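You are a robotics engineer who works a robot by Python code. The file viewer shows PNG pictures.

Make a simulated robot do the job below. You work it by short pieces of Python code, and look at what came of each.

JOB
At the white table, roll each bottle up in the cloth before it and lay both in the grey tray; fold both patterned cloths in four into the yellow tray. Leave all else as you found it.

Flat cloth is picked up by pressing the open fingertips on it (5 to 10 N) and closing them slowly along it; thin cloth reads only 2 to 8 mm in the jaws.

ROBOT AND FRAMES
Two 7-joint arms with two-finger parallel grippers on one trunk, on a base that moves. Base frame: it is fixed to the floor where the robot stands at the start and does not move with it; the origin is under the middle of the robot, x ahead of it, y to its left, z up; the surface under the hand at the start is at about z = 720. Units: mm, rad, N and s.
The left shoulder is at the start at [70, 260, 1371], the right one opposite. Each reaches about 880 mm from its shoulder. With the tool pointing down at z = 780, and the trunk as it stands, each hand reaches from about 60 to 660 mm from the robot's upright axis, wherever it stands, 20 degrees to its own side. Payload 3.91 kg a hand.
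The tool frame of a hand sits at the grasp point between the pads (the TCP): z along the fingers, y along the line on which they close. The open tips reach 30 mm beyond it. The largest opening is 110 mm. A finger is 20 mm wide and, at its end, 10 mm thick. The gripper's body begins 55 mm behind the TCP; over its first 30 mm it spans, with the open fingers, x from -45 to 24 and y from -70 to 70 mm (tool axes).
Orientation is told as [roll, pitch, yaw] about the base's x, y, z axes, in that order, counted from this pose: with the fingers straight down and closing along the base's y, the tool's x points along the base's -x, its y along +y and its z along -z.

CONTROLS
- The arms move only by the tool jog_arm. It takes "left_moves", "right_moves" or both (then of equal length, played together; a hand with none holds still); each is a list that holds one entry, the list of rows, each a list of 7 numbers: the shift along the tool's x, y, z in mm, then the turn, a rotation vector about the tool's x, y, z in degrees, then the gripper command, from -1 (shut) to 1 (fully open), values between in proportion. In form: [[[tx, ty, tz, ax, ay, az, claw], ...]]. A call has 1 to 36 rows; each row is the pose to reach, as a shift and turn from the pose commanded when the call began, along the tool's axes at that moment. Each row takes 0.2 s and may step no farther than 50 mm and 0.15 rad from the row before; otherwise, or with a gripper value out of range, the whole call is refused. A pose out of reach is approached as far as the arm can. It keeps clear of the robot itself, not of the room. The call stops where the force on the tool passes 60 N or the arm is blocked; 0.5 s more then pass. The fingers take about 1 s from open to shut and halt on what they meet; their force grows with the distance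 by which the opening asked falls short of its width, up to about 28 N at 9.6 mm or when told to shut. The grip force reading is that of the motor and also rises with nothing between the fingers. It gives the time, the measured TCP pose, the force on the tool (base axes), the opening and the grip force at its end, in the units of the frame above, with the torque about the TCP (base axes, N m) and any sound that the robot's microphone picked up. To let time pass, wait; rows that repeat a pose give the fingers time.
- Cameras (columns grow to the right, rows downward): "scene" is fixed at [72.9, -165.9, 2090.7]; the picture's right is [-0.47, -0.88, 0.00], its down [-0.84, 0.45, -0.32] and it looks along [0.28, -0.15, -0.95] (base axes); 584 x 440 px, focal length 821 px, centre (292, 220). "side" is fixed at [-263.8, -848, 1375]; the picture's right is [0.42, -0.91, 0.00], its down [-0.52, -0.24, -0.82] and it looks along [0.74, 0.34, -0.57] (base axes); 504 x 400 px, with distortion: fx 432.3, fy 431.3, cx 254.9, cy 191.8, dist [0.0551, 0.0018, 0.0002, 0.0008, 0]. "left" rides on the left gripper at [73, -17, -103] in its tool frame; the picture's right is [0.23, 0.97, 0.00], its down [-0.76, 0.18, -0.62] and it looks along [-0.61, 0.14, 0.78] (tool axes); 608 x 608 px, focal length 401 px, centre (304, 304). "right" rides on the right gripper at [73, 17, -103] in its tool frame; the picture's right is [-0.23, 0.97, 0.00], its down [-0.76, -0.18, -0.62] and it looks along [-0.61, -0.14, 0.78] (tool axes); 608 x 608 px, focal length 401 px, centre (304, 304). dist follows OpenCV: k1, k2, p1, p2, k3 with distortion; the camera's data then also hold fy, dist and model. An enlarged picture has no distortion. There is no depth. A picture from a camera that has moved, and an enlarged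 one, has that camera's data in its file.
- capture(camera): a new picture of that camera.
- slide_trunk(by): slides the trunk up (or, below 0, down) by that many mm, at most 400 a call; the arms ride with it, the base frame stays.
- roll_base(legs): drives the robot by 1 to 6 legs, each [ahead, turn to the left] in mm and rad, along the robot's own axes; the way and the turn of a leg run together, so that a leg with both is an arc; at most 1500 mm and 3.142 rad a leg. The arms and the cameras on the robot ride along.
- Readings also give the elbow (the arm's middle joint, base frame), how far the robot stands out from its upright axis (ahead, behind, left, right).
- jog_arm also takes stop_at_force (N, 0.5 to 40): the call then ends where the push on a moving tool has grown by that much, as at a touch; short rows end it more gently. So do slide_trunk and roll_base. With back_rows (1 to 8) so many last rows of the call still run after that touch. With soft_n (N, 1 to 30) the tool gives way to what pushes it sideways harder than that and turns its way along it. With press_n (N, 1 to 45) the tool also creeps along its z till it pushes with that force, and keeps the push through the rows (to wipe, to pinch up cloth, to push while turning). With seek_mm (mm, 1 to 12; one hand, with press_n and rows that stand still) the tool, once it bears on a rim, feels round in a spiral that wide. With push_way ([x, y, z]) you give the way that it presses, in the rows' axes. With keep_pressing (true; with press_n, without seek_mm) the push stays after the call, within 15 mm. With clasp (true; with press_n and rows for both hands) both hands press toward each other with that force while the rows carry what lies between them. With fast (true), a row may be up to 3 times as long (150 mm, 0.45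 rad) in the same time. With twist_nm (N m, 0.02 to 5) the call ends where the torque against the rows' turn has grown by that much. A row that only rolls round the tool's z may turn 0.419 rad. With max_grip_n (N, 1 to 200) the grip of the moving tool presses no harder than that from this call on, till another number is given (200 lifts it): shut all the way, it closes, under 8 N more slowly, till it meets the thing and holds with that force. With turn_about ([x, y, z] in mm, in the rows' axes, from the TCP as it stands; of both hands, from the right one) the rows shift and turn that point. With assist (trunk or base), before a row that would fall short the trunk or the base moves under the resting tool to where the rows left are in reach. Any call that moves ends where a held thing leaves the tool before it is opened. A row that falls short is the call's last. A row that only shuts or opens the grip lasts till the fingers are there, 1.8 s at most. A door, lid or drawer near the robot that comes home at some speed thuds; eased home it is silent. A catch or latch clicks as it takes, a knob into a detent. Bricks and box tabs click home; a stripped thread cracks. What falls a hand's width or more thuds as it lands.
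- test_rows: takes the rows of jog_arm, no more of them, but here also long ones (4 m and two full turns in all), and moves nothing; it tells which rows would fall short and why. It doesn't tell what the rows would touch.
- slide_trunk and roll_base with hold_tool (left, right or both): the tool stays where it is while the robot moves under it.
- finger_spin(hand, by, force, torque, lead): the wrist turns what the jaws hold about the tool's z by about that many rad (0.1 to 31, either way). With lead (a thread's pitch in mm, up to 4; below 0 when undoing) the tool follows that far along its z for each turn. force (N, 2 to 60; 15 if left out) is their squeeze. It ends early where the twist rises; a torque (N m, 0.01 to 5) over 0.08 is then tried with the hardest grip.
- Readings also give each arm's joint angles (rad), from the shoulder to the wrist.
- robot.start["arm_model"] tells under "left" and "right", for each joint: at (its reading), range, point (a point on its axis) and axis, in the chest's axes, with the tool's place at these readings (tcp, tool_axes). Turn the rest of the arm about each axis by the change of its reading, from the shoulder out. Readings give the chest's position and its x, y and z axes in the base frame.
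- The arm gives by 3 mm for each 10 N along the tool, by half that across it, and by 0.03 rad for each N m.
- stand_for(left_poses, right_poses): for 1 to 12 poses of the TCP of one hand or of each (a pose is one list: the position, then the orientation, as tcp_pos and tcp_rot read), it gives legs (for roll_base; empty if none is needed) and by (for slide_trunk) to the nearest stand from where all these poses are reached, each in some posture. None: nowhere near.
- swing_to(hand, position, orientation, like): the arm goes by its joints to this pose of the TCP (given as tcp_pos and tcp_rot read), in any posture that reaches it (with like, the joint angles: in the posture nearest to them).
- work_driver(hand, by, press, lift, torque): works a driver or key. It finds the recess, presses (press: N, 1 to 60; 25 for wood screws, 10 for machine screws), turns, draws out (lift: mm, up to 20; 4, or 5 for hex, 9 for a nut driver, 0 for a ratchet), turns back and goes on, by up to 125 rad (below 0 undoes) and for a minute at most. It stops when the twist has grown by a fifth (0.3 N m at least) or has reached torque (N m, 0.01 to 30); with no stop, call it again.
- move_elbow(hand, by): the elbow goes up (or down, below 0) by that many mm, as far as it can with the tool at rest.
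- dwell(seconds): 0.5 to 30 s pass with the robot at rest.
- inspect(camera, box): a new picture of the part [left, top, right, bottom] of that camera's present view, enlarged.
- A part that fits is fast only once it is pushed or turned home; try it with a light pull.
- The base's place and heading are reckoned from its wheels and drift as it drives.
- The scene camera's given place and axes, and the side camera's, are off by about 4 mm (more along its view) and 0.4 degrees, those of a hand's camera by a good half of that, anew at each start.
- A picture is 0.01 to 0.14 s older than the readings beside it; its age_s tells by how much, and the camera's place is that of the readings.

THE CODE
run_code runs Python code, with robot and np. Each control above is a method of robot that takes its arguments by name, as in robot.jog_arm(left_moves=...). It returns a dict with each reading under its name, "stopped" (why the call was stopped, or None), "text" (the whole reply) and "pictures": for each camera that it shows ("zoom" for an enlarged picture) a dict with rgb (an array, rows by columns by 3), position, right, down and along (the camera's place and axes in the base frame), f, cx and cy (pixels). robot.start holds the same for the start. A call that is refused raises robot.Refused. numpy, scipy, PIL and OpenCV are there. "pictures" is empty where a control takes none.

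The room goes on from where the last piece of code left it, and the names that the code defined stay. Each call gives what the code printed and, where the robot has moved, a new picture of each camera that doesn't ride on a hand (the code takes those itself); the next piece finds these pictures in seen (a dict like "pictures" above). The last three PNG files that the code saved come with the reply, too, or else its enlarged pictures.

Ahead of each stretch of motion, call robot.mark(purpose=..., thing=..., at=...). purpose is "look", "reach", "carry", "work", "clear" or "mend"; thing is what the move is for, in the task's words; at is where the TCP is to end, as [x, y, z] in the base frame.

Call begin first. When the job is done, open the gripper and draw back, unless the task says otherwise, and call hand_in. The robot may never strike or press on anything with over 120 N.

Request:
begin()

```text
The code runs in /workdir/runs/start0.
clock: 0.0
left_tcp_pos: [386.9, -14.3, 921.9]
left_tcp_rot: [0.0, 0.0, 0.0]
left_force: [0.0, 0.0, 0.0]
left_wrist_torque: [0.0, 0.0, 0.0]
left_gripper_width: 110.0
left_finger_force: 0.1
left_joint angles: [0.227, -0.127, -0.782, 1.744, 0.169, -1.998, 0.634]
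left_elbow: [175.0, 190.0, 1013.0]
right_tcp_pos: [308.6, -448.6, 911.3]
right_tcp_rot: [-0.002, 0.0, 0.0]
right_force: [0.0, 0.0, 0.0]
right_wrist_torque: [0.0, 0.0, 0.0]
right_gripper_width: 110.0
right_finger_force: 0.1
right_joint angles: [0.517, 1.248, -1.047, 2.04, -1.237, -0.475, 2.196]
right_elbow: [154.9, -611.0, 1252.0]
trunk travel left (down, up): [-881.0, 59.0]
robot x, y, heading: [3.7, -0.5, -0.001]
stands out: [440.0, 280.0, 320.0, 690.0]
chest position: [0.1, -0.3, 1371.0]
chest axes: [[1.0, 0.0, -0.0001], [0.0, 1.0, 0.0003], [0.0001, -0.0003, 1.0]]
at 0 s; pictures: scene, side
```

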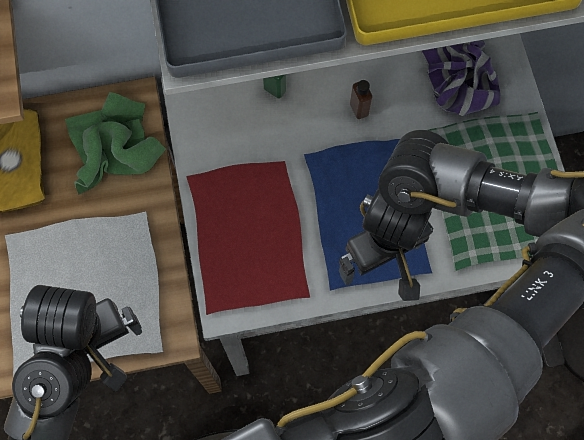

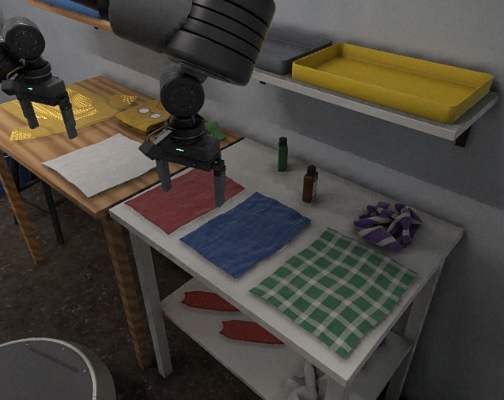

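```python
import numpy as np, json
from PIL import Image
print(robot.start.keys())
print(robot.start['arm_model'])
for k,v in robot.start['pictures'].items():
    print(k,{a:(b if a!='rgb' else b.shape) for a,b in v.items()})
def save(p,name,s=1):
    im=Image.fromarray(np.asarray(p['rgb']).astype(np.uint8))
    if s!=1: im=im.resize((int(im.width*s),int(im.height*s)),Image.LANCZOS)
    im.save(name)
r=robot.capture(camera='scene'); S0=r['pictures']['scene']; save(S0,'scene.png',2)
r=robot.capture(camera='side'); D0=r['pictures']['side']; save(D0,'side.png',2)
r=robot.capture(camera='right'); R0=r['pictures']['right']; 
r=robot.capture(camera='left'); L0=r['pictures']['left']; 
Image.fromarray(np.hstack([L0['rgb'],R0['rgb']])).save('hands.png')
print(r['text'])
```

```text
dict_keys(['stopped', 'text', 'clock', 'left_tcp_pos', 'left_tcp_rot', 'left_force', 'left_wrist_torque', 'left_gripper_width', 'left_finger_force', 'left_joint angles', 'left_elbow', 'right_tcp_pos', 'right_tcp_rot', 'right_force', 'right_wrist_torque', 'right_gripper_width', 'right_finger_force', 'right_joint angles', 'right_elbow', 'trunk travel left (down, up)', 'robot x, y, heading', 'stands out', 'chest position', 'chest axes', 'pictures', 'arm_model'])
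{'left': {'at': [0.22637, -0.12811, -0.78226, 1.74376, 0.16982, -1.99858, 0.63425], 'range': [[-1.15192, 2.96706], [-0.40143, 2.56563], [-2.56563, 2.56563], [0.03491, 2.51327], [-1.46608, 1.46608], [-2.00713, 2.00713], [-3.00197, 3.00197]], 'point': [[69.9, 188.1, 0.0], [69.9, 260.5, 0.0], [95.1, 246.0, -109.7], [174.9, 190.4, -358.0], [329.8, 28.1, -291.1], [386.7, -13.7, -258.9], [386.7, -13.7, -313.9]], 'axis': [[0.0, -1.0, 0.0003], [0.9745, 0.0001, 0.2245], [-0.2227, 0.1279, 0.9665], [-0.7072, -0.7035, -0.0698], [-0.3349, 0.2464, 0.9095], [-0.5918, -0.8061, 0.0004], [-0.0005, 0.0009, 1.0]], 'slides': [False, False, False, False, False, False, False], 'tcp': [386.8, -13.8, -448.9], 'tool_axes': [[-1.0, -0.0009, -0.0005], [-0.0009, 1.0, -0.0009], [0.0005, -0.0009, -1.0]]}, 'right': {'at': [0.51714, 1.24861, -1.04685, 2.03942, -1.23709, -0.4756, 2.19493], 'range': [[-1.15192, 2.96706], [-0.40143, 2.56563], [-2.56563, 2.56563], [0.03491, 2.51327], [-1.46608, 1.46608], [-2.00713, 2.00713], [-3.00197, 3.00197]], 'point': [[69.9, -187.4, 0.1], [69.9, -259.8, 0.1], [87.6, -367.5, -31.1], [155.2, -610.3, -118.4], [329.0, -476.5, -200.3], [308.3, -447.8, -269.3], [308.3, -447.9, -324.3]], 'axis': [[0.0, -1.0, 0.0003], [-0.8692, -0.0001, -0.4944], [0.1566, -0.9486, -0.275], [0.518, -0.1582, 0.8407], [0.5195, -0.7225, -0.4561], [0.8117, 0.5841, -0.0006], [0.0006, -0.002, -1.0]], 'slides': [False, False, False, False, False, False, False], 'tcp': [308.4, -448.2, -459.3], 'tool_axes': [[-1.0, 0.0003, -0.0006], [0.0003, 1.0, -0.002], [0.0006, -0.002, -1.0]]}}
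scene {'position': array([  72.9, -165.9, 2090.7]), 'right': array([-0.4718, -0.8817,  0.    ]), 'down': array([-0.8354,  0.447 , -0.3199]), 'along': array([ 0.282 , -0.1509, -0.9475]), 'f': 821.1, 'cx': 292.0, 'cy': 220.0, 'age_s': 0.019, 'rgb': (440, 584, 3)}
right {'position': array([ 234.5, -431.8, 1014.1]), 'right': array([ 2.276e-01,  9.738e-01, -9.000e-04]), 'down': array([ 0.7616, -0.1775,  0.6233]), 'along': array([ 0.6068, -0.1426, -0.782 ]), 'f': 401.4, 'cx': 304.0, 'cy': 304.0, 'age_s': 0.039, 'rgb': (608, 608, 3)}
left {'position': array([ 314. ,  -30. , 1024.9]), 'right': array([-2.282e-01,  9.736e-01,  1.000e-04]), 'down': array([0.7615, 0.1783, 0.6231]), 'along': array([ 0.6066,  0.1423, -0.7821]), 'f': 401.4, 'cx': 304.0, 'cy': 304.0, 'age_s': 0.023, 'rgb': (608, 608, 3)}
side {'position': array([-263.8, -848. , 1375. ]), 'right': array([ 0.4173, -0.9088,  0.    ]), 'down': array([-0.5225, -0.2399, -0.8182]), 'along': array([ 0.7435,  0.3414, -0.575 ]), 'f': 432.3, 'cx': 254.9, 'cy': 191.8, 'fy': 431.3, 'dist': array([0.0551, 0.0018, 0.0002, 0.0008, 0.    ]), 'model': 'radial', 'age_s': 0.015, 'rgb': (400, 504, 3)}
taken
at 0 s; pictures: scene.png, side.png, hands.png
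```

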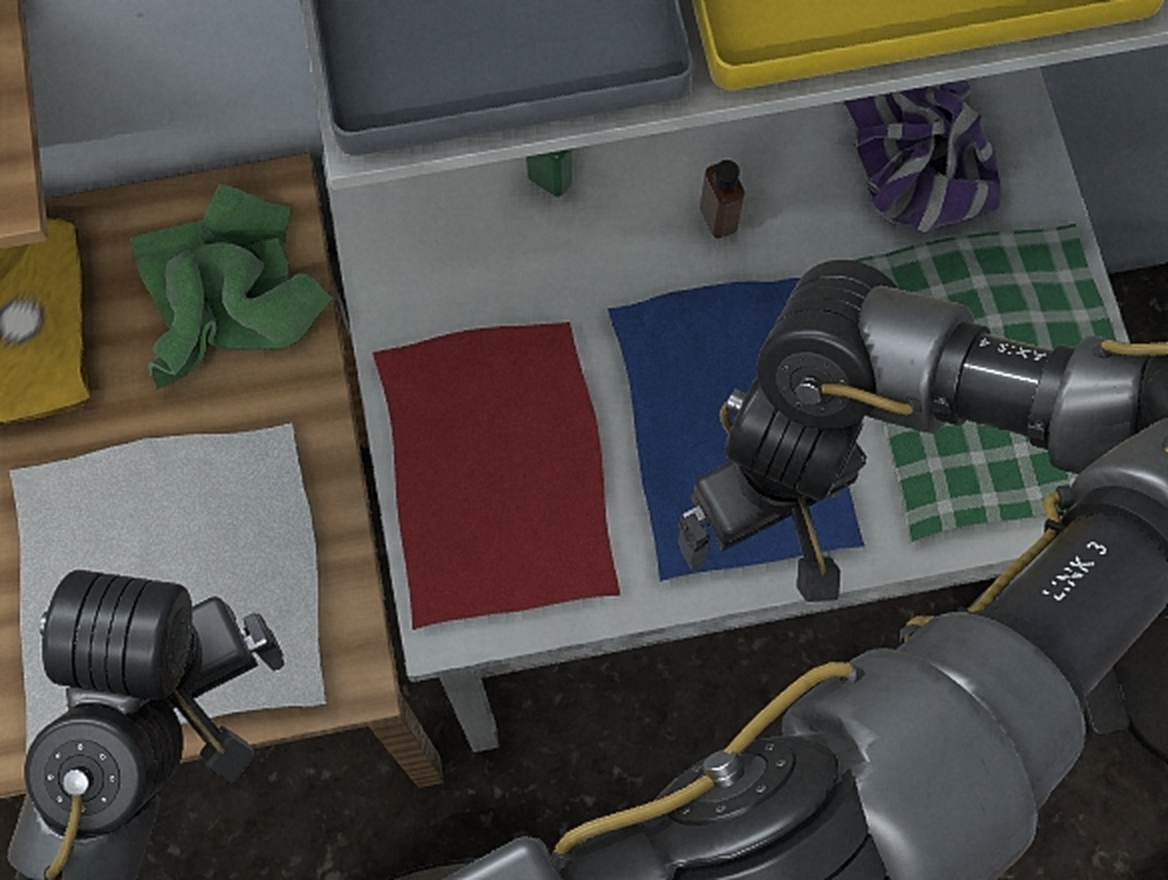

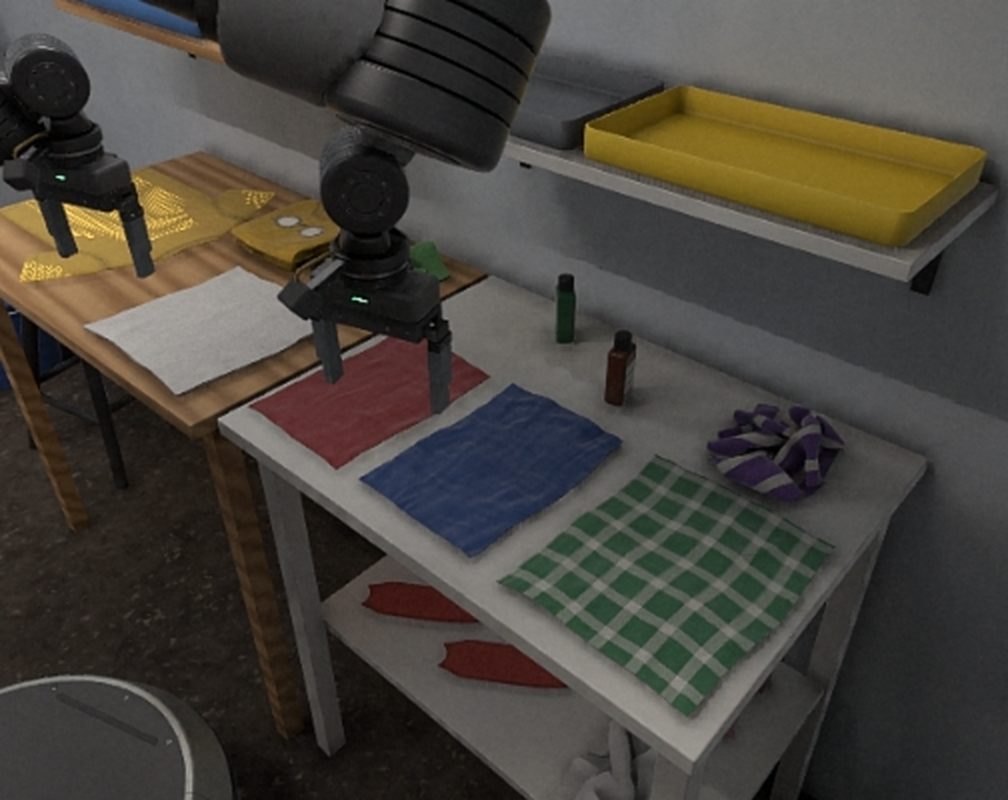

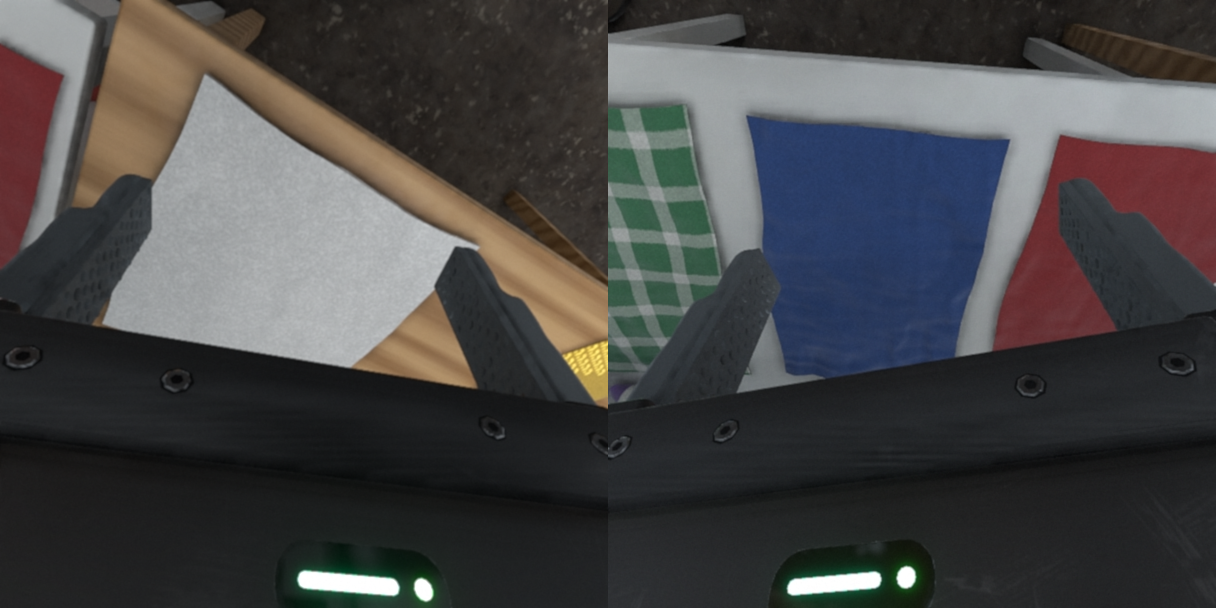

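```python
import cv2
def ray(p,u,v):
    if 'dist' in p and p.get('dist') is not None:
        K=np.array([[p['f'],0,p['cx']],[0,p.get('fy',p['f']),p['cy']],[0,0,1]])
        x,y=cv2.undistortPoints(np.array([[[u,v]]],float),K,np.array(p['dist'],float))[0,0]
    else:
        x=(u-p['cx'])/p['f']; y=(v-p['cy'])/p.get('fy',p['f'])
    d=np.array(p['right'])*x+np.array(p['down'])*y+np.array(p['along'])
    return np.array(p['position'],float), d/np.linalg.norm(d)
def onz(p,u,v,z):
    o,d=ray(p,u,v); return o+d*(z-o[2])/d[2]
def proj(p,P):
    q=np.array(P,float)-p['position']
    c=np.array([q@p['right'],q@p['down'],q@p['along']])
    if 'dist' in p and p.get('dist') is not None:
        K=np.array([[p['f'],0,p['cx']],[0,p.get('fy',p['f']),p['cy']],[0,0,1]])
        return cv2.projectPoints(c.reshape(1,3),np.zeros(3),np.zeros(3),K,np.array(p['dist'],float))[0].ravel()
    return np.array([p['cx']+p['f']*c[0]/c[2],p['cy']+p.get('fy',p['f'])*c[1]/c[2]])
def tri(*obs):
    A=np.zeros((3,3));b=np.zeros(3)
    rs=[ray(*o) for o in obs]
    for o,d in rs:
        M=np.eye(3)-np.outer(d,d);A+=M;b+=M@o
    P=np.linalg.solve(A,b)
    return P,[round(float(np.linalg.norm(np.cross(P-o,d))),1) for o,d in rs]
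np.set_printoptions(precision=1,suppress=True)
def zoom(cam,box,name=None):
    r=robot.inspect(camera=cam,box=box); p=r['pictures']['zoom']
    if name: save(p,name)
    return p
Z1=zoom('side',[265,120,345,215],'z1.png')
Z2=zoom('side',[340,185,440,265],'z2.png')
Z3=zoom('scene',[240,20,520,140],'z3.png')
print({a:(b if a!='rgb' else b.shape) for a,b in Z1.items()})
print({a:(b if a!='rgb' else b.shape) for a,b in Z3.items()})
```

```text
{'position': array([-263.8, -848. , 1375. ]), 'right': array([ 0.4, -0.9,  0. ]), 'down': array([-0.5, -0.2, -0.8]), 'along': array([ 0.7,  0.3, -0.6]), 'f': 1797.8, 'cx': 44.2, 'cy': 298.7, 'age_s': 0.015, 'rgb': (396, 504, 3)}
{'position': array([  72.9, -165.9, 2090.7]), 'right': array([-0.5, -0.9,  0. ]), 'down': array([-0.8,  0.4, -0.3]), 'along': array([ 0.3, -0.2, -0.9]), 'f': 1712.5, 'cx': 108.5, 'cy': 458.9, 'age_s': 0.019, 'rgb': (440, 584, 3)}
at 0 s; pictures: z1.png, z2.png, z3.png
```

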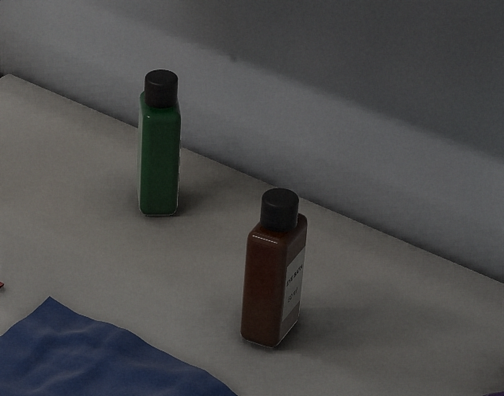

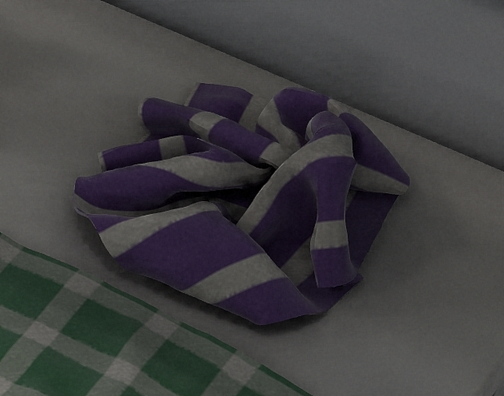

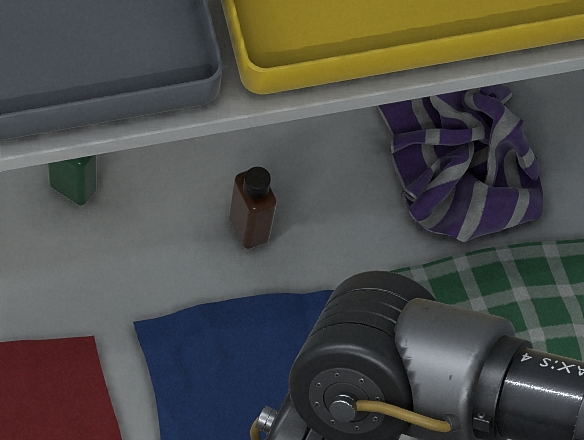

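```python
pairs={
 'red_nl':((413,628),(250,406)),
 'red_nr':((619,595),(337,468)),
 'red_fr':((570,323),(489,376)),
 'blue_fl':((609,309),(513,384)),
 'blue_nl':((660,580),(360,478)),
 'blue_nr':((864,545),(471,556)),
 'chk_nl':((910,541),(499,582)),
 'chk_fr':((1076,226),(835,547)),
 'tab_nl':((409,679),(219,418)),
 'white_nr':((325,705),(178,393)),
 'yel_nl':((722,70),(586,126)),
}
for k,(a,b) in pairs.items():
    P,e=tri((S0,a[0]/2,a[1]/2),(D0,b[0]/2,b[1]/2)); print(k,P,e, onz(S0,a[0]/2,a[1]/2,720), onz(D0,b[0]/2,b[1]/2,720))
for k,b in {'tab_nr':(692,762),'tab_fr':(927,458),'tab_fl':(491,276),'chk_nr':(692,716),'chk_fl':(657,456),'blue_fr':(622,441)}.items():
    print(k,onz(D0,b[0]/2,b[1]/2,720))
# rectified top view
def topview(p,z,x0,x1,y0,y1,s=1.0,T=None):
    xs=np.arange(x1,x0,-1/s); ys=np.arange(y1,y0,-1/s)
    X,Y=np.meshgrid(xs,ys,indexing='ij')
    P=np.stack([X,Y,np.full_like(X,z)],-1).reshape(-1,3)
    if T is not None: P=T(P)
    q=P-p['position']; c=np.stack([q@p['right'],q@p['down'],q@p['along']],1)
    x=c[:,0]/c[:,2]; y=c[:,1]/c[:,2]
    if p.get('dist') is not None:
        k1,k2,p1,p2,k3=p['dist']; r2=x*x+y*y; f=1+k1*r2+k2*r2*r2+k3*r2**3
        x,y=x*f+2*p1*x*y+p2*(r2+2*x*x), y*f+p1*(r2+2*y*y)+2*p2*x*y
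    u=p['cx']+p['f']*x; v=p['cy']+p.get('fy',p['f'])*y
    u[c[:,2]<=0]=-10
    return cv2.remap(np.asarray(p['rgb']).astype(np.uint8),(u-0.5).reshape(X.shape).astype(np.float32),(v-0.5).reshape(X.shape).astype(np.float32),cv2.INTER_CUBIC)
Image.fromarray(topview(S0,720,-100,900,-1100,300,0.8)).save('t1.png')
Image.fromarray(topview(D0,720,-100,900,-1100,300,0.8)).save('t2.png')
```

```text
red_nl [ 402.6 -177.7  717.3] [1.3, 1.3] [ 400.9 -176.9  720. ] [ 401.1 -180.9  720. ]
red_nr [ 345.6 -346.2  717.9] [2.0, 2.0] [ 343.6 -344.7  720. ] [ 345.6 -348.7  720. ]
red_fr [ 585.7 -426.4  720.6] [1.1, 1.1] [ 585.1 -425.6  720. ] [ 587.6 -426.5  720. ]
blue_fl [ 580.8 -463.7  721.6] [1.1, 1.1] [ 580.5 -463.2  720. ] [ 584.1 -463.3  720. ]
blue_nl [ 339.4 -382.6  721.2] [1.3, 1.3] [ 338.6 -381.9  720. ] [ 341.8 -382.3  720. ]
blue_nr [ 283.2 -552.1  723. ] [1.3, 1.3] [ 282.7 -552.   720. ] [ 286.9 -551.4  720. ]
chk_nl [ 268.3 -590.6  717.4] [1.3, 1.3] [ 267.  -588.9  720. ] [ 267.4 -592.3  720. ]
chk_fr [ 451.2 -883.5  722.4] [2.5, 2.5] [ 450.5 -882.1  720. ] [ 456.4 -885.6  720. ]
tab_nl [ 366.8 -156.3  715.4] [2.9, 2.9] [ 363.4 -154.7  720. ] [ 365.1 -162.3  720. ]
white_nr [377.8 -84.9 725.5] [2.5, 2.5] [376.9 -83.2 720. ] [385.6 -79.4 720. ]
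yel_nl [ 574.4 -546.6 1075.4] [3.2, 3.2] [ 747.1 -675.9  720. ] [1581.7 -190.8  720. ]
tab_nr [ 162.  -813.7  720. ]
tab_fr [ 648.3 -961.2  720. ]
tab_fl [ 843.4 -306.5  720. ]
chk_nr [ 202.4 -803.2  720. ]
chk_fl [ 520.6 -678.1  720. ]
blue_fr [ 530.1 -631.8  720. ]
at 0 s; pictures: t1.png, t2.png
```

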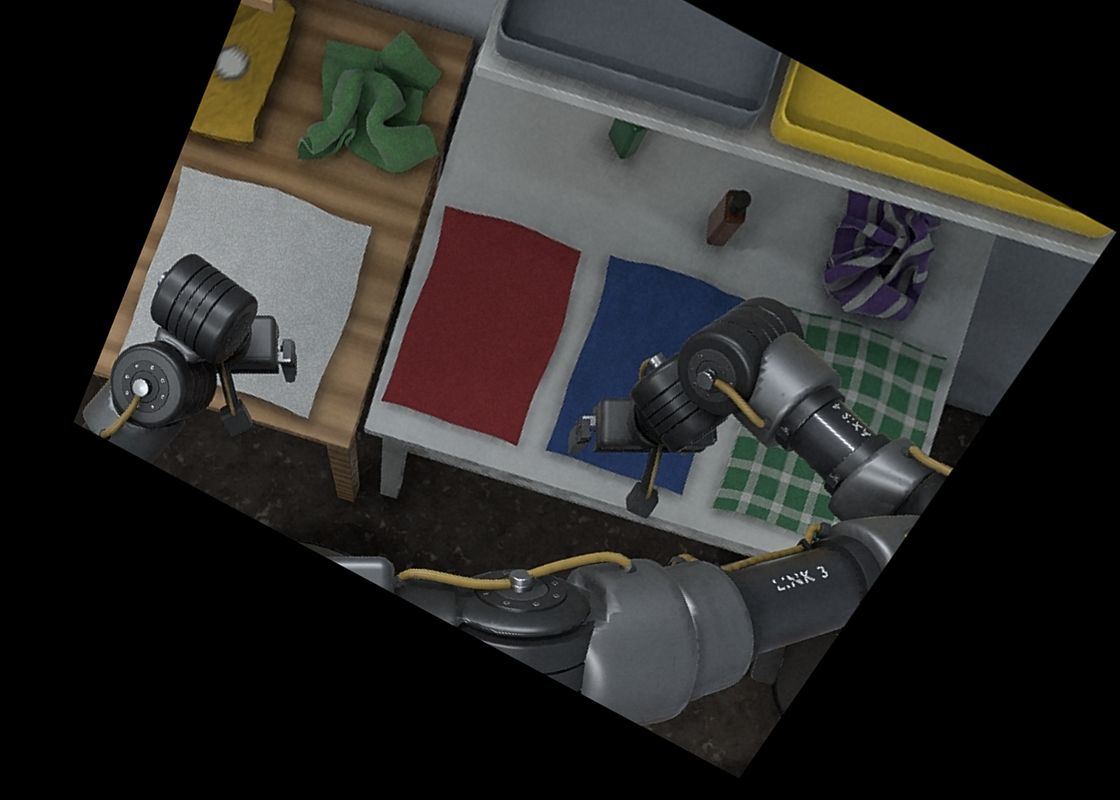

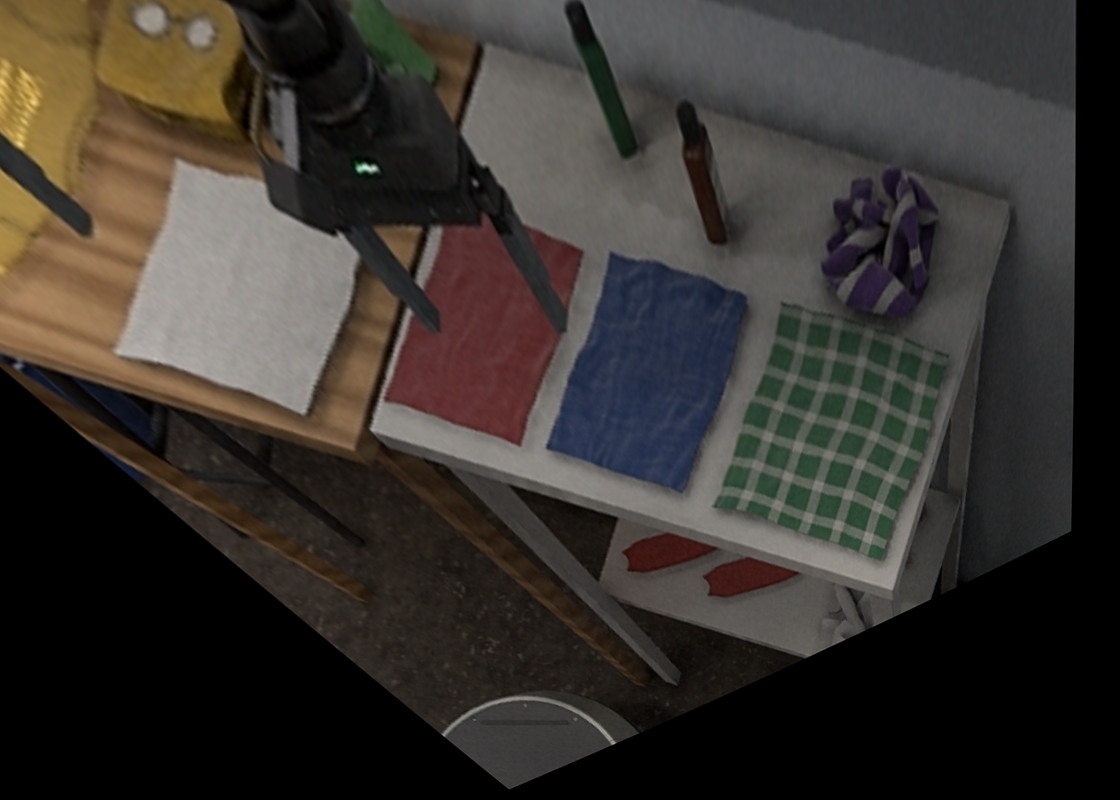

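```python
TH=np.radians(-17.2); O=np.array([365.,-157.,0])
RT=np.array([[np.cos(TH),-np.sin(TH),0],[np.sin(TH),np.cos(TH),0],[0,0,1]])
def B(P): return np.asarray(P,float)@RT.T+O   # table->base
def Tb(P): return (np.asarray(P,float)-O)@RT   # base->table
Z4=zoom('side',[240,20,504,170]); save(Z4,'z4.png',2)
Z5=zoom('side',[150,260,430,400]); save(Z5,'z5.png',2)
Z6=zoom('scene',[140,0,380,110]); save(Z6,'z6.png',2)
for z in (Z4,Z5,Z6): print(z['rgb'].shape,z['f'],z['cx'],z['cy'])
```

```text
(396, 504, 3) 840.5 28.8 384.5
(396, 504, 3) 784.6 189.6 17.6
(440, 584, 3) 1997.9 369.9 535.3
at 0 s; pictures: z4.png, z5.png, z6.png
```

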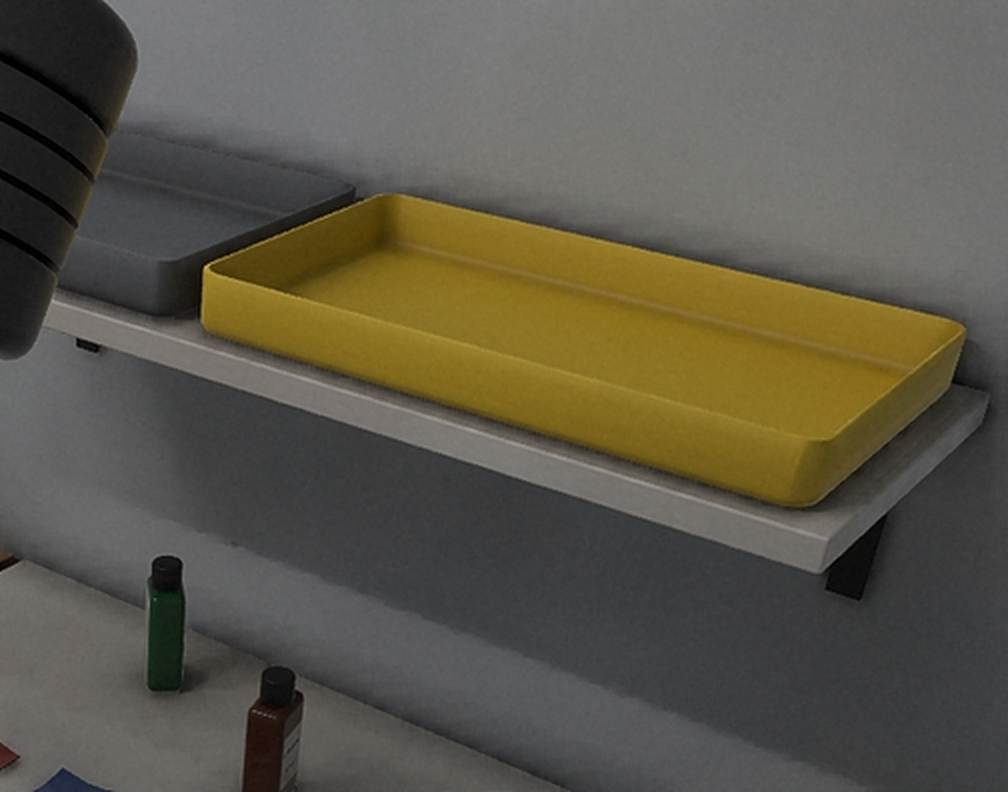

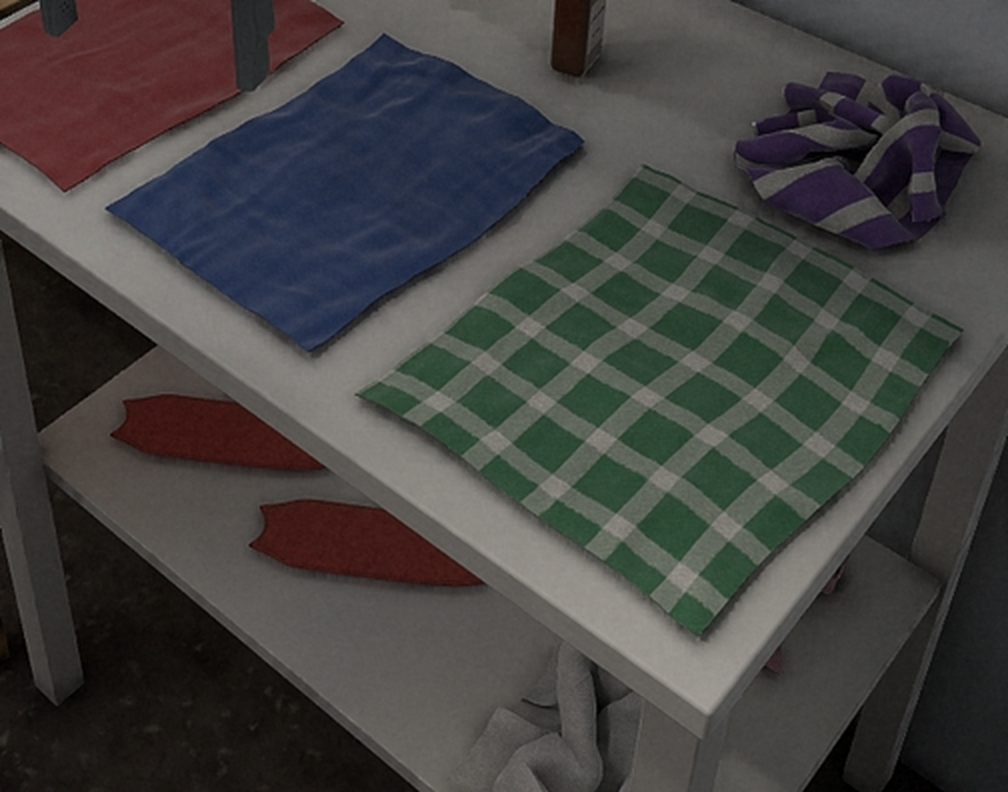

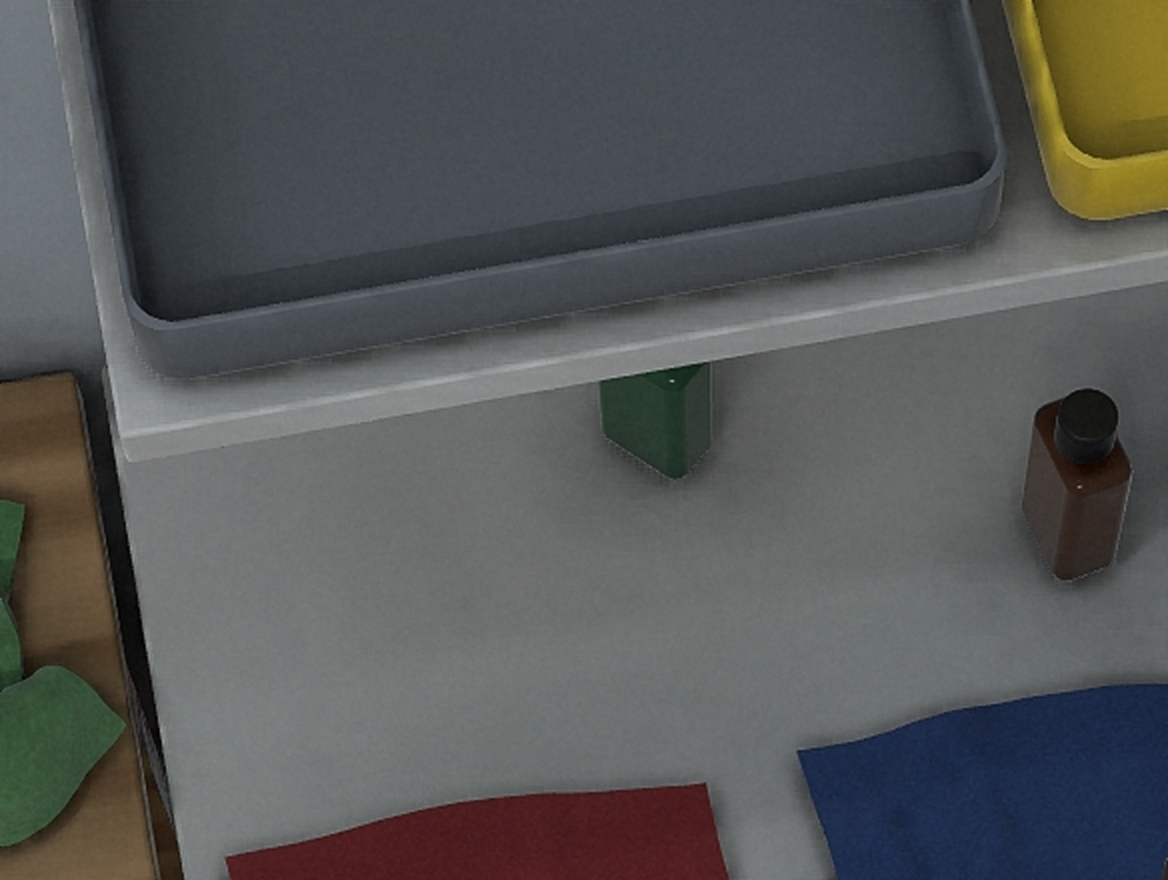

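```python
def T2(p1,a,p2,b,s1=2,s2=2):
    P,e=tri((p1,a[0]/s1,a[1]/s1),(p2,b[0]/s2,b[1]/s2)); return Tb(P),e
print('yel nl rim',T2(Z6,(1083,155),Z4,(206,268)))
print('yel nl bot',T2(Z6,(1083,218),Z4,(204,326)))
print('grey nr rim',T2(Z6,(990,180),Z4,(166,260)))
print('grey nr bot',T2(Z6,(985,236),Z4,(166,316)))
# shelf front top edge: intersect two planes
def plane(p,a,b,s=2):
    o,d1=ray(p,a[0]/s,a[1]/s); o,d2=ray(p,b[0]/s,b[1]/s); n=np.cross(d1,d2); return o,n/np.linalg.norm(n)
def hit(p,a,pl,s=2):
    o,d=ray(p,a[0]/s,a[1]/s); return o+d*((pl[0]-o)@pl[1])/(d@pl[1])
pl=plane(Z6,(122,436),(1166,252))
for a in [(826,541),(60,303)]: print('shelf top front',Tb(hit(Z4,a,pl)))
pl2=plane(Z6,(128,461),(1166,283))
for a in [(820,573),(50,327)]: print('shelf bot front',Tb(hit(Z4,a,pl2)))
zs=1040
for nm,a in dict(shelf_nr=(826,541),shelf_fr=(991,392)).items(): print(nm,Tb(onz(Z4,a[0]/2,a[1]/2,zs)))
print('shelf nl',Tb(onz(Z6,61,218,zs)))
for nm,a in dict(y_nl=(206,268),y_nr=(822,440),y_fr=(964,324),y_fl=(385,194),g_fr=(353,184),g_nr=(166,260)).items(): print(nm,Tb(onz(Z4,a[0]/2,a[1]/2,1078)))
print('g_nl',Tb(onz(Z6,145/2,320/2,1078)))
Zb=zoom('side',[290,155,335,208]); save(Zb,'z1.png',2)
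Zc=zoom('scene',[335,70,390,125]); save(Zc,'z2.png',2)
Zg=zoom('side',[260,130,305,180]); save(Zg,'z3.png',2)
```

```text
yel nl rim (array([ 317. , -311.8, 1077.2]), [1.2, 1.2])
yel nl bot (array([ 314.5, -313.9, 1046.3]), [1.6, 1.6])
grey nr rim (array([ 315.9, -284.4, 1075.3]), [2.1, 2.1])
grey nr bot (array([ 316.3, -285.1, 1043.9]), [2.5, 2.5])
shelf top front [ 300.9 -661.3 1042.3]
shelf top front [ 298.3 -225.4 1043.2]
shelf bot front [ 295.5 -664.1 1030.1]
shelf bot front [ 297.  -218.9 1027.9]
shelf_nr [ 305.7 -660.1 1040. ]
shelf_fr [ 524.3 -659.1 1040. ]
shelf nl [ 299.1  -21.7 1040. ]
y_nl [ 317.4 -312.8 1078. ]
y_nr [ 317.1 -643.9 1078. ]
y_fr [ 500.7 -642.2 1078. ]
y_fl [ 495.  -310.5 1078. ]
g_fr [ 499.6 -284.7 1078. ]
g_nr [ 313.4 -288.7 1078. ]
g_nl [ 313.6  -36.  1078. ]
at 0 s; pictures: z1.png, z2.png, z3.png
```

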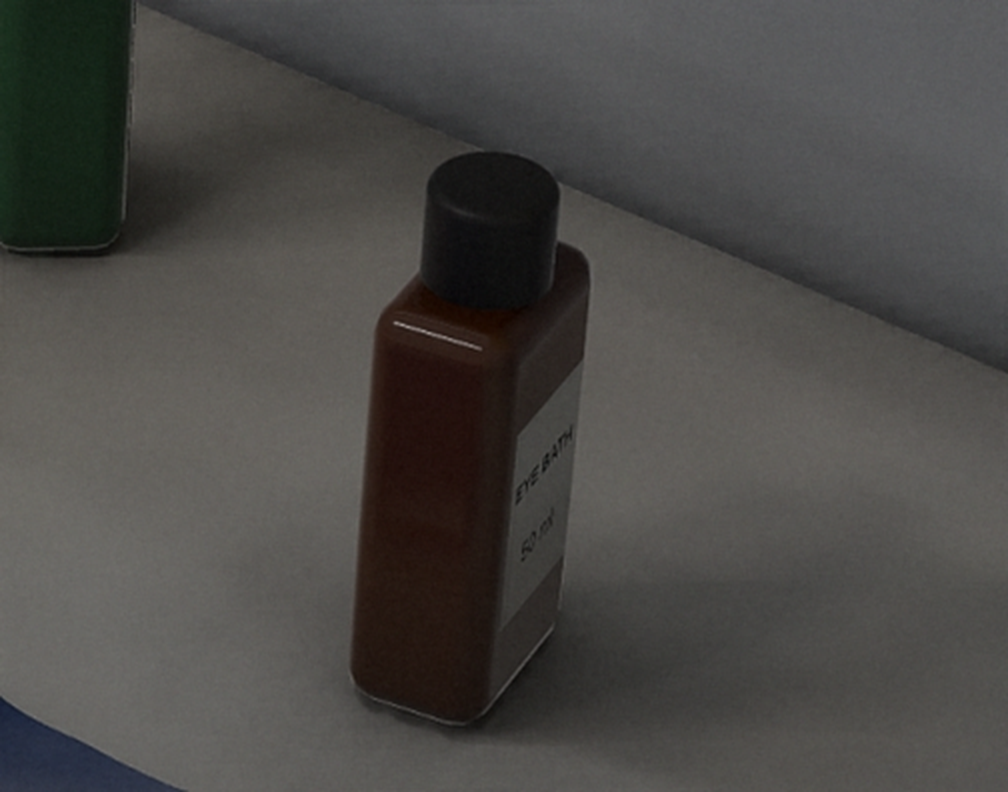

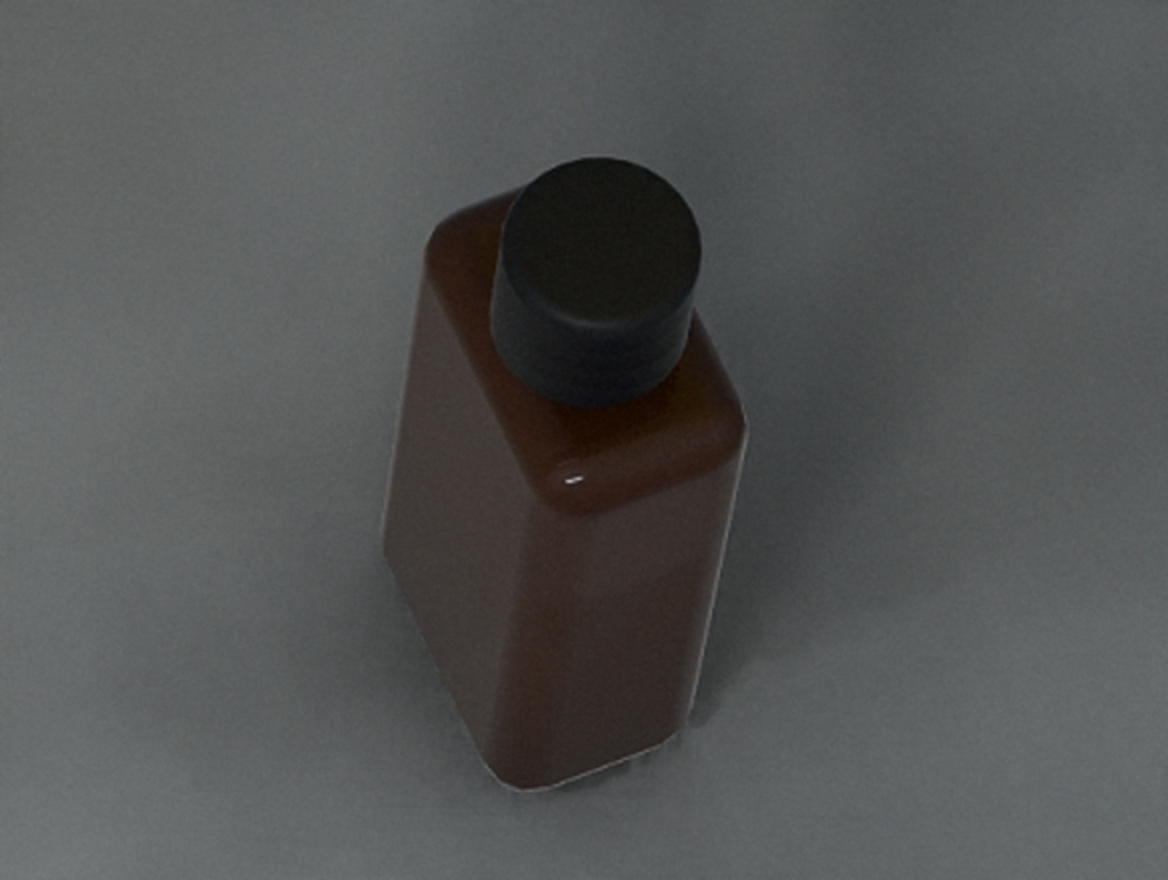

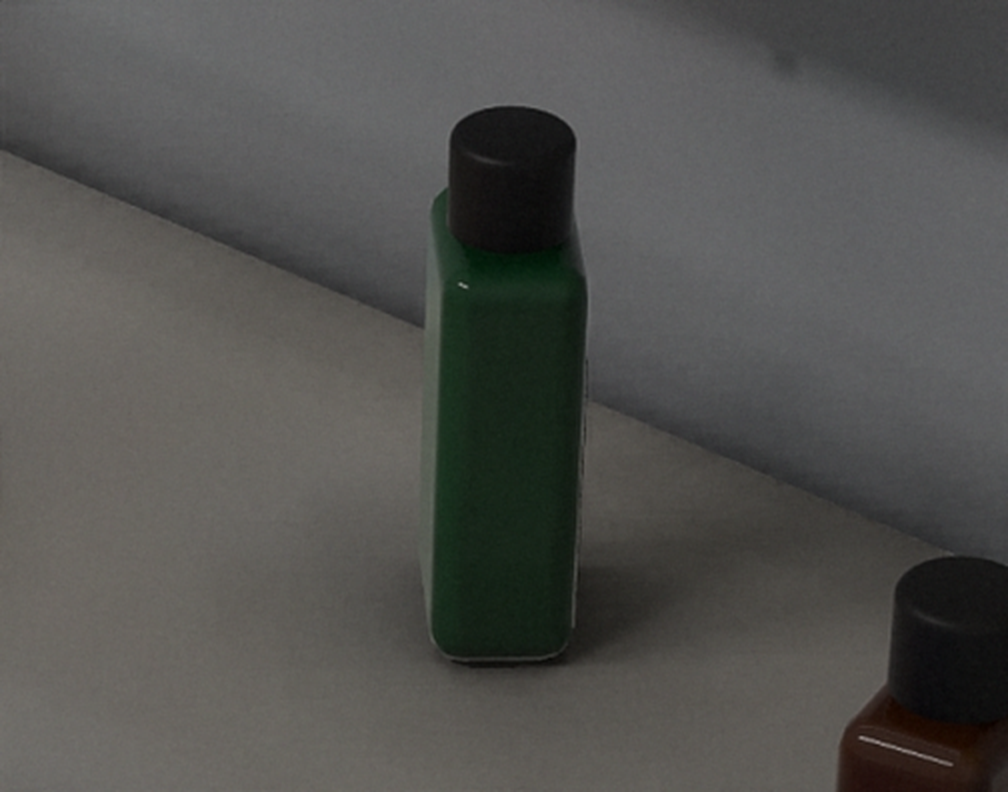

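```python
print('brown cap top',T2(Zc,(602,240),Zb,(493,184)))
Zgs=zoom('scene',[252,65,302,110]); save(Zgs,'z1.png',2)
for nm,a in dict(bl=(383,553),bn=(510,800),br=(690,735)).items(): print(nm,Tb(onz(Zc,a[0]/2,a[1]/2,722)))
for nm,a in dict(bl=(346,690),bn=(478,730),br=(562,622)).items(): print(nm,Tb(onz(Zb,a[0]/2,a[1]/2,722)))
for nm,a in dict(tl=(420,228),tn=(562,520),tr=(755,440)).items(): print(nm,[Tb(onz(Zc,a[0]/2,a[1]/2,z)) for z in (795,)])
for nm,a in dict(bl=(432,660),br=(572,660)).items(): print('g',nm,Tb(onz(Zg,a[0]/2,a[1]/2,722)))
for nm,a in dict(bl=(601,437),bn=(677,483),br=(713,445)).items(): print('g scene',nm,Tb(onz(Z6,a[0]/2,a[1]/2,722)))
for z in (810,815,820,825,830): print(z,Tb(onz(Zg,513/2,134/2,z)))
```

```text
brown cap top (array([ 367.6, -346.9,  813.7]), [1.4, 1.4])
bl [ 377.8 -330.5  722. ]
bn [ 344.4 -338.1  722. ]
br [ 348.5 -360.2  722. ]
bl [ 344.2 -342.9  722. ]
bn [ 350.  -366.5  722. ]
br [ 385.2 -358.9  722. ]
tl [array([ 381. , -330.3,  795. ])]
tn [array([ 343.1, -338. ,  795. ])]
tr [array([ 348.6, -360.8,  795. ])]
g bl [ 412.1 -208.6  722. ]
g br [ 428.8 -227.1  722. ]
g scene bl [ 438.  -179.1  722. ]
g scene bn [ 413.4 -204.   722. ]
g scene br [ 426.6 -220.5  722. ]
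810 [ 444.8 -196.5  810. ]
815 [ 437.4 -202.3  815. ]
820 [ 429.9 -208.   820. ]
825 [ 422.5 -213.8  825. ]
830 [ 415.  -219.5  830. ]
at 0 s; pictures: z1.png
```

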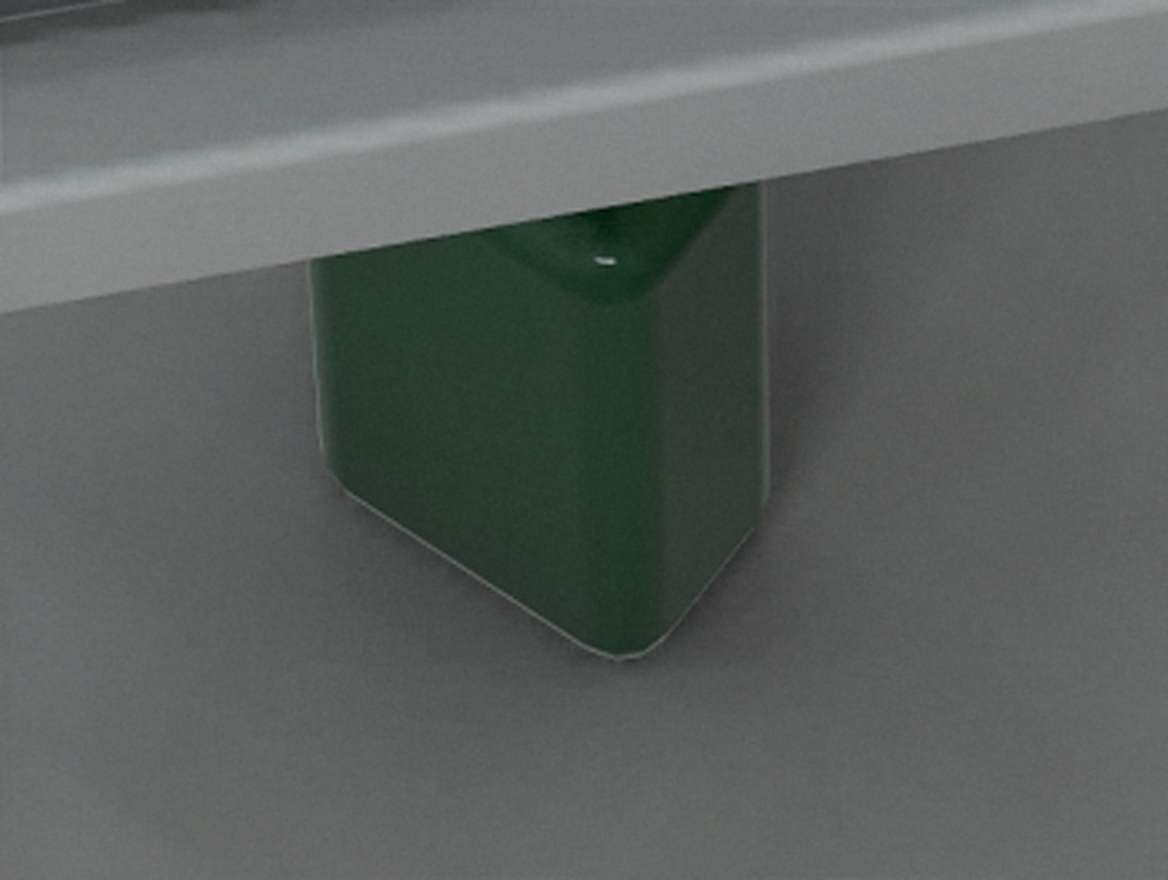

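```python
from scipy.spatial.transform import Rotation as Rot, Slerp
from scipy.optimize import least_squares
R0M=np.diag([-1.,1,-1])
def rpy2R(r): return Rot.from_euler('xyz',r).as_matrix()@R0M
def R2rpy(R): return Rot.from_matrix(R@R0M).as_euler('xyz')
def Rx(d): return Rot.from_euler('x',d,degrees=True).as_matrix()
def Ry(d): return Rot.from_euler('y',d,degrees=True).as_matrix()
def Rz(d): return Rot.from_euler('z',d,degrees=True).as_matrix()
AM={h:{k:np.array(v,float) for k,v in robot.start['arm_model'][h].items()} for h in ('left','right')}
def rod(a,t):
    K=np.array([[0,-a[2],a[1]],[a[2],0,-a[0]],[-a[1],a[0],0]]); return np.eye(3)+np.sin(t)*K+(1-np.cos(t))*K@K
for h in AM:
    AM[h]['axis']/=np.linalg.norm(AM[h]['axis'],axis=1)[:,None]
    u,s,vt=np.linalg.svd(AM[h]['tool_axes'].T); AM[h]['R']=u@vt
def fk(h,q,ch=None):
    m=AM[h]; R=np.eye(3); t=np.zeros(3)
    if ch is not None: t=ch[0].copy(); R=ch[1].copy()
    pts=[];axs=[]
    for i in range(7):
        p=m['point'][i]; a=m['axis'][i]
        pts.append(R@p+t); axs.append(R@a)
        Q=rod(a,q[i]-m['at'][i]); t=t+R@(p-Q@p); R=R@Q
    return R@m['tcp']+t, R@m['R'], np.array(pts), np.array(axs)
def ik(h,p,R,q0,ch,it=80,center=0.0):
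    q=np.array(q0,float); lo,hi=AM[h]['range'].T; lo=lo+0.03; hi=hi-0.03
    for k in range(it):
        pp,RR,pts,axs=fk(h,q,ch)
        e=np.r_[(p-pp)/300,Rot.from_matrix(R@RR.T).as_rotvec()]
        if np.linalg.norm(e)<2e-4 and (center==0 or k>25): break
        J=np.vstack([np.cross(axs,pp-pts).T/300,axs.T])
        w=np.ones(7)
        for _ in range(3):
            Jw=J*w; Jp=Jw.T@np.linalg.inv(Jw@Jw.T+1e-4*np.eye(6)); dq=w*(Jp@e)
            if center and k<it-15:
                g=-(2*(q-(lo+hi)/2)/(hi-lo))**3; dq+=center*(np.eye(7)-Jp@Jw)@g*w
            bad=((q<=lo)&(dq<0))|((q>=hi)&(dq>0))
            if not bad.any(): break
            w[bad]=0
        q=np.clip(q+dq*min(1,0.3/max(1e-9,np.abs(dq).max())),lo,hi)
    pp,RR,_,_=fk(h,q,ch)
    return q,np.linalg.norm(p-pp),np.degrees(np.linalg.norm(Rot.from_matrix(R@RR.T).as_rotvec()))
# everything in table frame: X into the table, Y left, origin near-left corner
def boxd(P,lo,hi):
    d=np.maximum(np.array(lo)-P,P-np.array(hi)); return np.linalg.norm(np.maximum(d,0),axis=-1)+np.minimum(d.max(-1),0)
OBS={'shelf':([296,-664,1026],[530,-18,1044]),'wall':([522,-2000,0],[900,2000,3000]),'table':([0,-690,690],[510,900,720]),
     'wshelf':([290,165,1000],[530,900,1100]),
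     'rimf':([311,-648,1044],[319,-32,1079]),'rimb':([495,-648,1044],[503,-32,1079]),'riml':([311,-40,1044],[503,-32,1079]),'rimm':([311,-316,1044],[503,-281,1079]),'rimr':([311,-648,1044],[503,-640,1079])}
def hand_sph(h,p,R):
    L=[([73,-17 if h=='left' else 17,-103],28)]
    for y in (-55,-25,0,25,55):
        for x in (-30,9): L.append(([x,y,-70],17))
    for y in (-35,0,35): L.append(([-8,y,-95],36))
    L+= [([0,0,-125],42),([0,0,-155],40),([0,0,-190],52)]
    return np.array([p+R@np.array(c,float) for c,r in L]),np.array([r for c,r in L],float)
def arm_sph(h,q,ch):
    p,R,pts,axs=fk(h,q,ch); C,r=hand_sph(h,p,R); C=list(C); r=list(r)
    C.append(pts[4]); r.append(56)
    for t in (0.2,0.4,0.6,0.8): C.append(pts[3]*t+pts[4]*(1-t)); r.append(46)
    C.append(pts[3]); r.append(70)
    for t in (0.25,0.5,0.75): C.append(pts[1]*t+pts[3]*(1-t)); r.append(60)
    return np.array(C),np.array(r)
def clear(h,q,ch):
    C,r=arm_sph(h,q,ch); best=(1e9,'',0)
    for k,(lo,hi) in OBS.items():
        d=boxd(C,lo,hi)-r
        if d.min()<best[0]: best=(round(d.min()),k,int(d.argmin()))
    return best
def ori(yaw,pitch=0,roll=0):
    # yaw of the hand; pitch>0 points the fingers away from the camera side (forward at yaw 0); roll about the hand's own heading
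    return Rz(yaw)@Ry(-pitch)@Rx(roll)@R0M
print('wood shelf',Tb(onz(S0,23,117,1043)))
Q0={'left':np.array(robot.start['left_joint angles']),'right':np.array(robot.start['right_joint angles'])}
QN={'right':Q0['right'],'left':np.array([0.517,1.248,1.047,2.04,1.237,-0.475,-2.196])}
for sg in [(1,1,1),(1,1,-1),(1,-1,1),(-1,1,1),(-1,-1,1),(-1,1,-1),(1,-1,-1),(-1,-1,-1)]:
    q=Q0['right']*np.array([1,1,sg[0],1,sg[1],1,sg[2]]); p,R,pts,_=fk('left',q); print(sg,p,R2rpy(R),pts[3])
```

```text
wood shelf [ 292.8  180.3 1043. ]
(1, 1, 1) [ 308.3  448.1 -459.7] [ 0. -0.  0.] [ 155.2  610.8 -118.9]
(1, 1, -1) [ 308.3  448.1 -459.7] [-0.  -0.   1.9] [ 155.2  610.8 -118.9]
(1, -1, 1) [549.7 522.2 -68.3] [-2.  -0.   1.9] [ 155.2  610.8 -118.9]
(-1, 1, 1) [363.9 647.9 258.5] [-2.2 -0.9  2.4] [130.  627.8 -74.6]
(-1, -1, 1) [-96.  721.8 251.2] [2.1 0.8 1.4] [130.  627.8 -74.6]
(-1, 1, -1) [363.9 647.9 258.5] [-2.2  0.8  1.4] [130.  627.8 -74.6]
(1, -1, -1) [549.8 522.1 -68.3] [ 2.6  1.1 -0.3] [ 155.2  610.8 -118.9]
(-1, -1, -1) [-96.  721.8 251.2] [ 2.2 -0.9  0.5] [130.  627.8 -74.6]
at 0 s; pictures: none, as the robot has not moved
```

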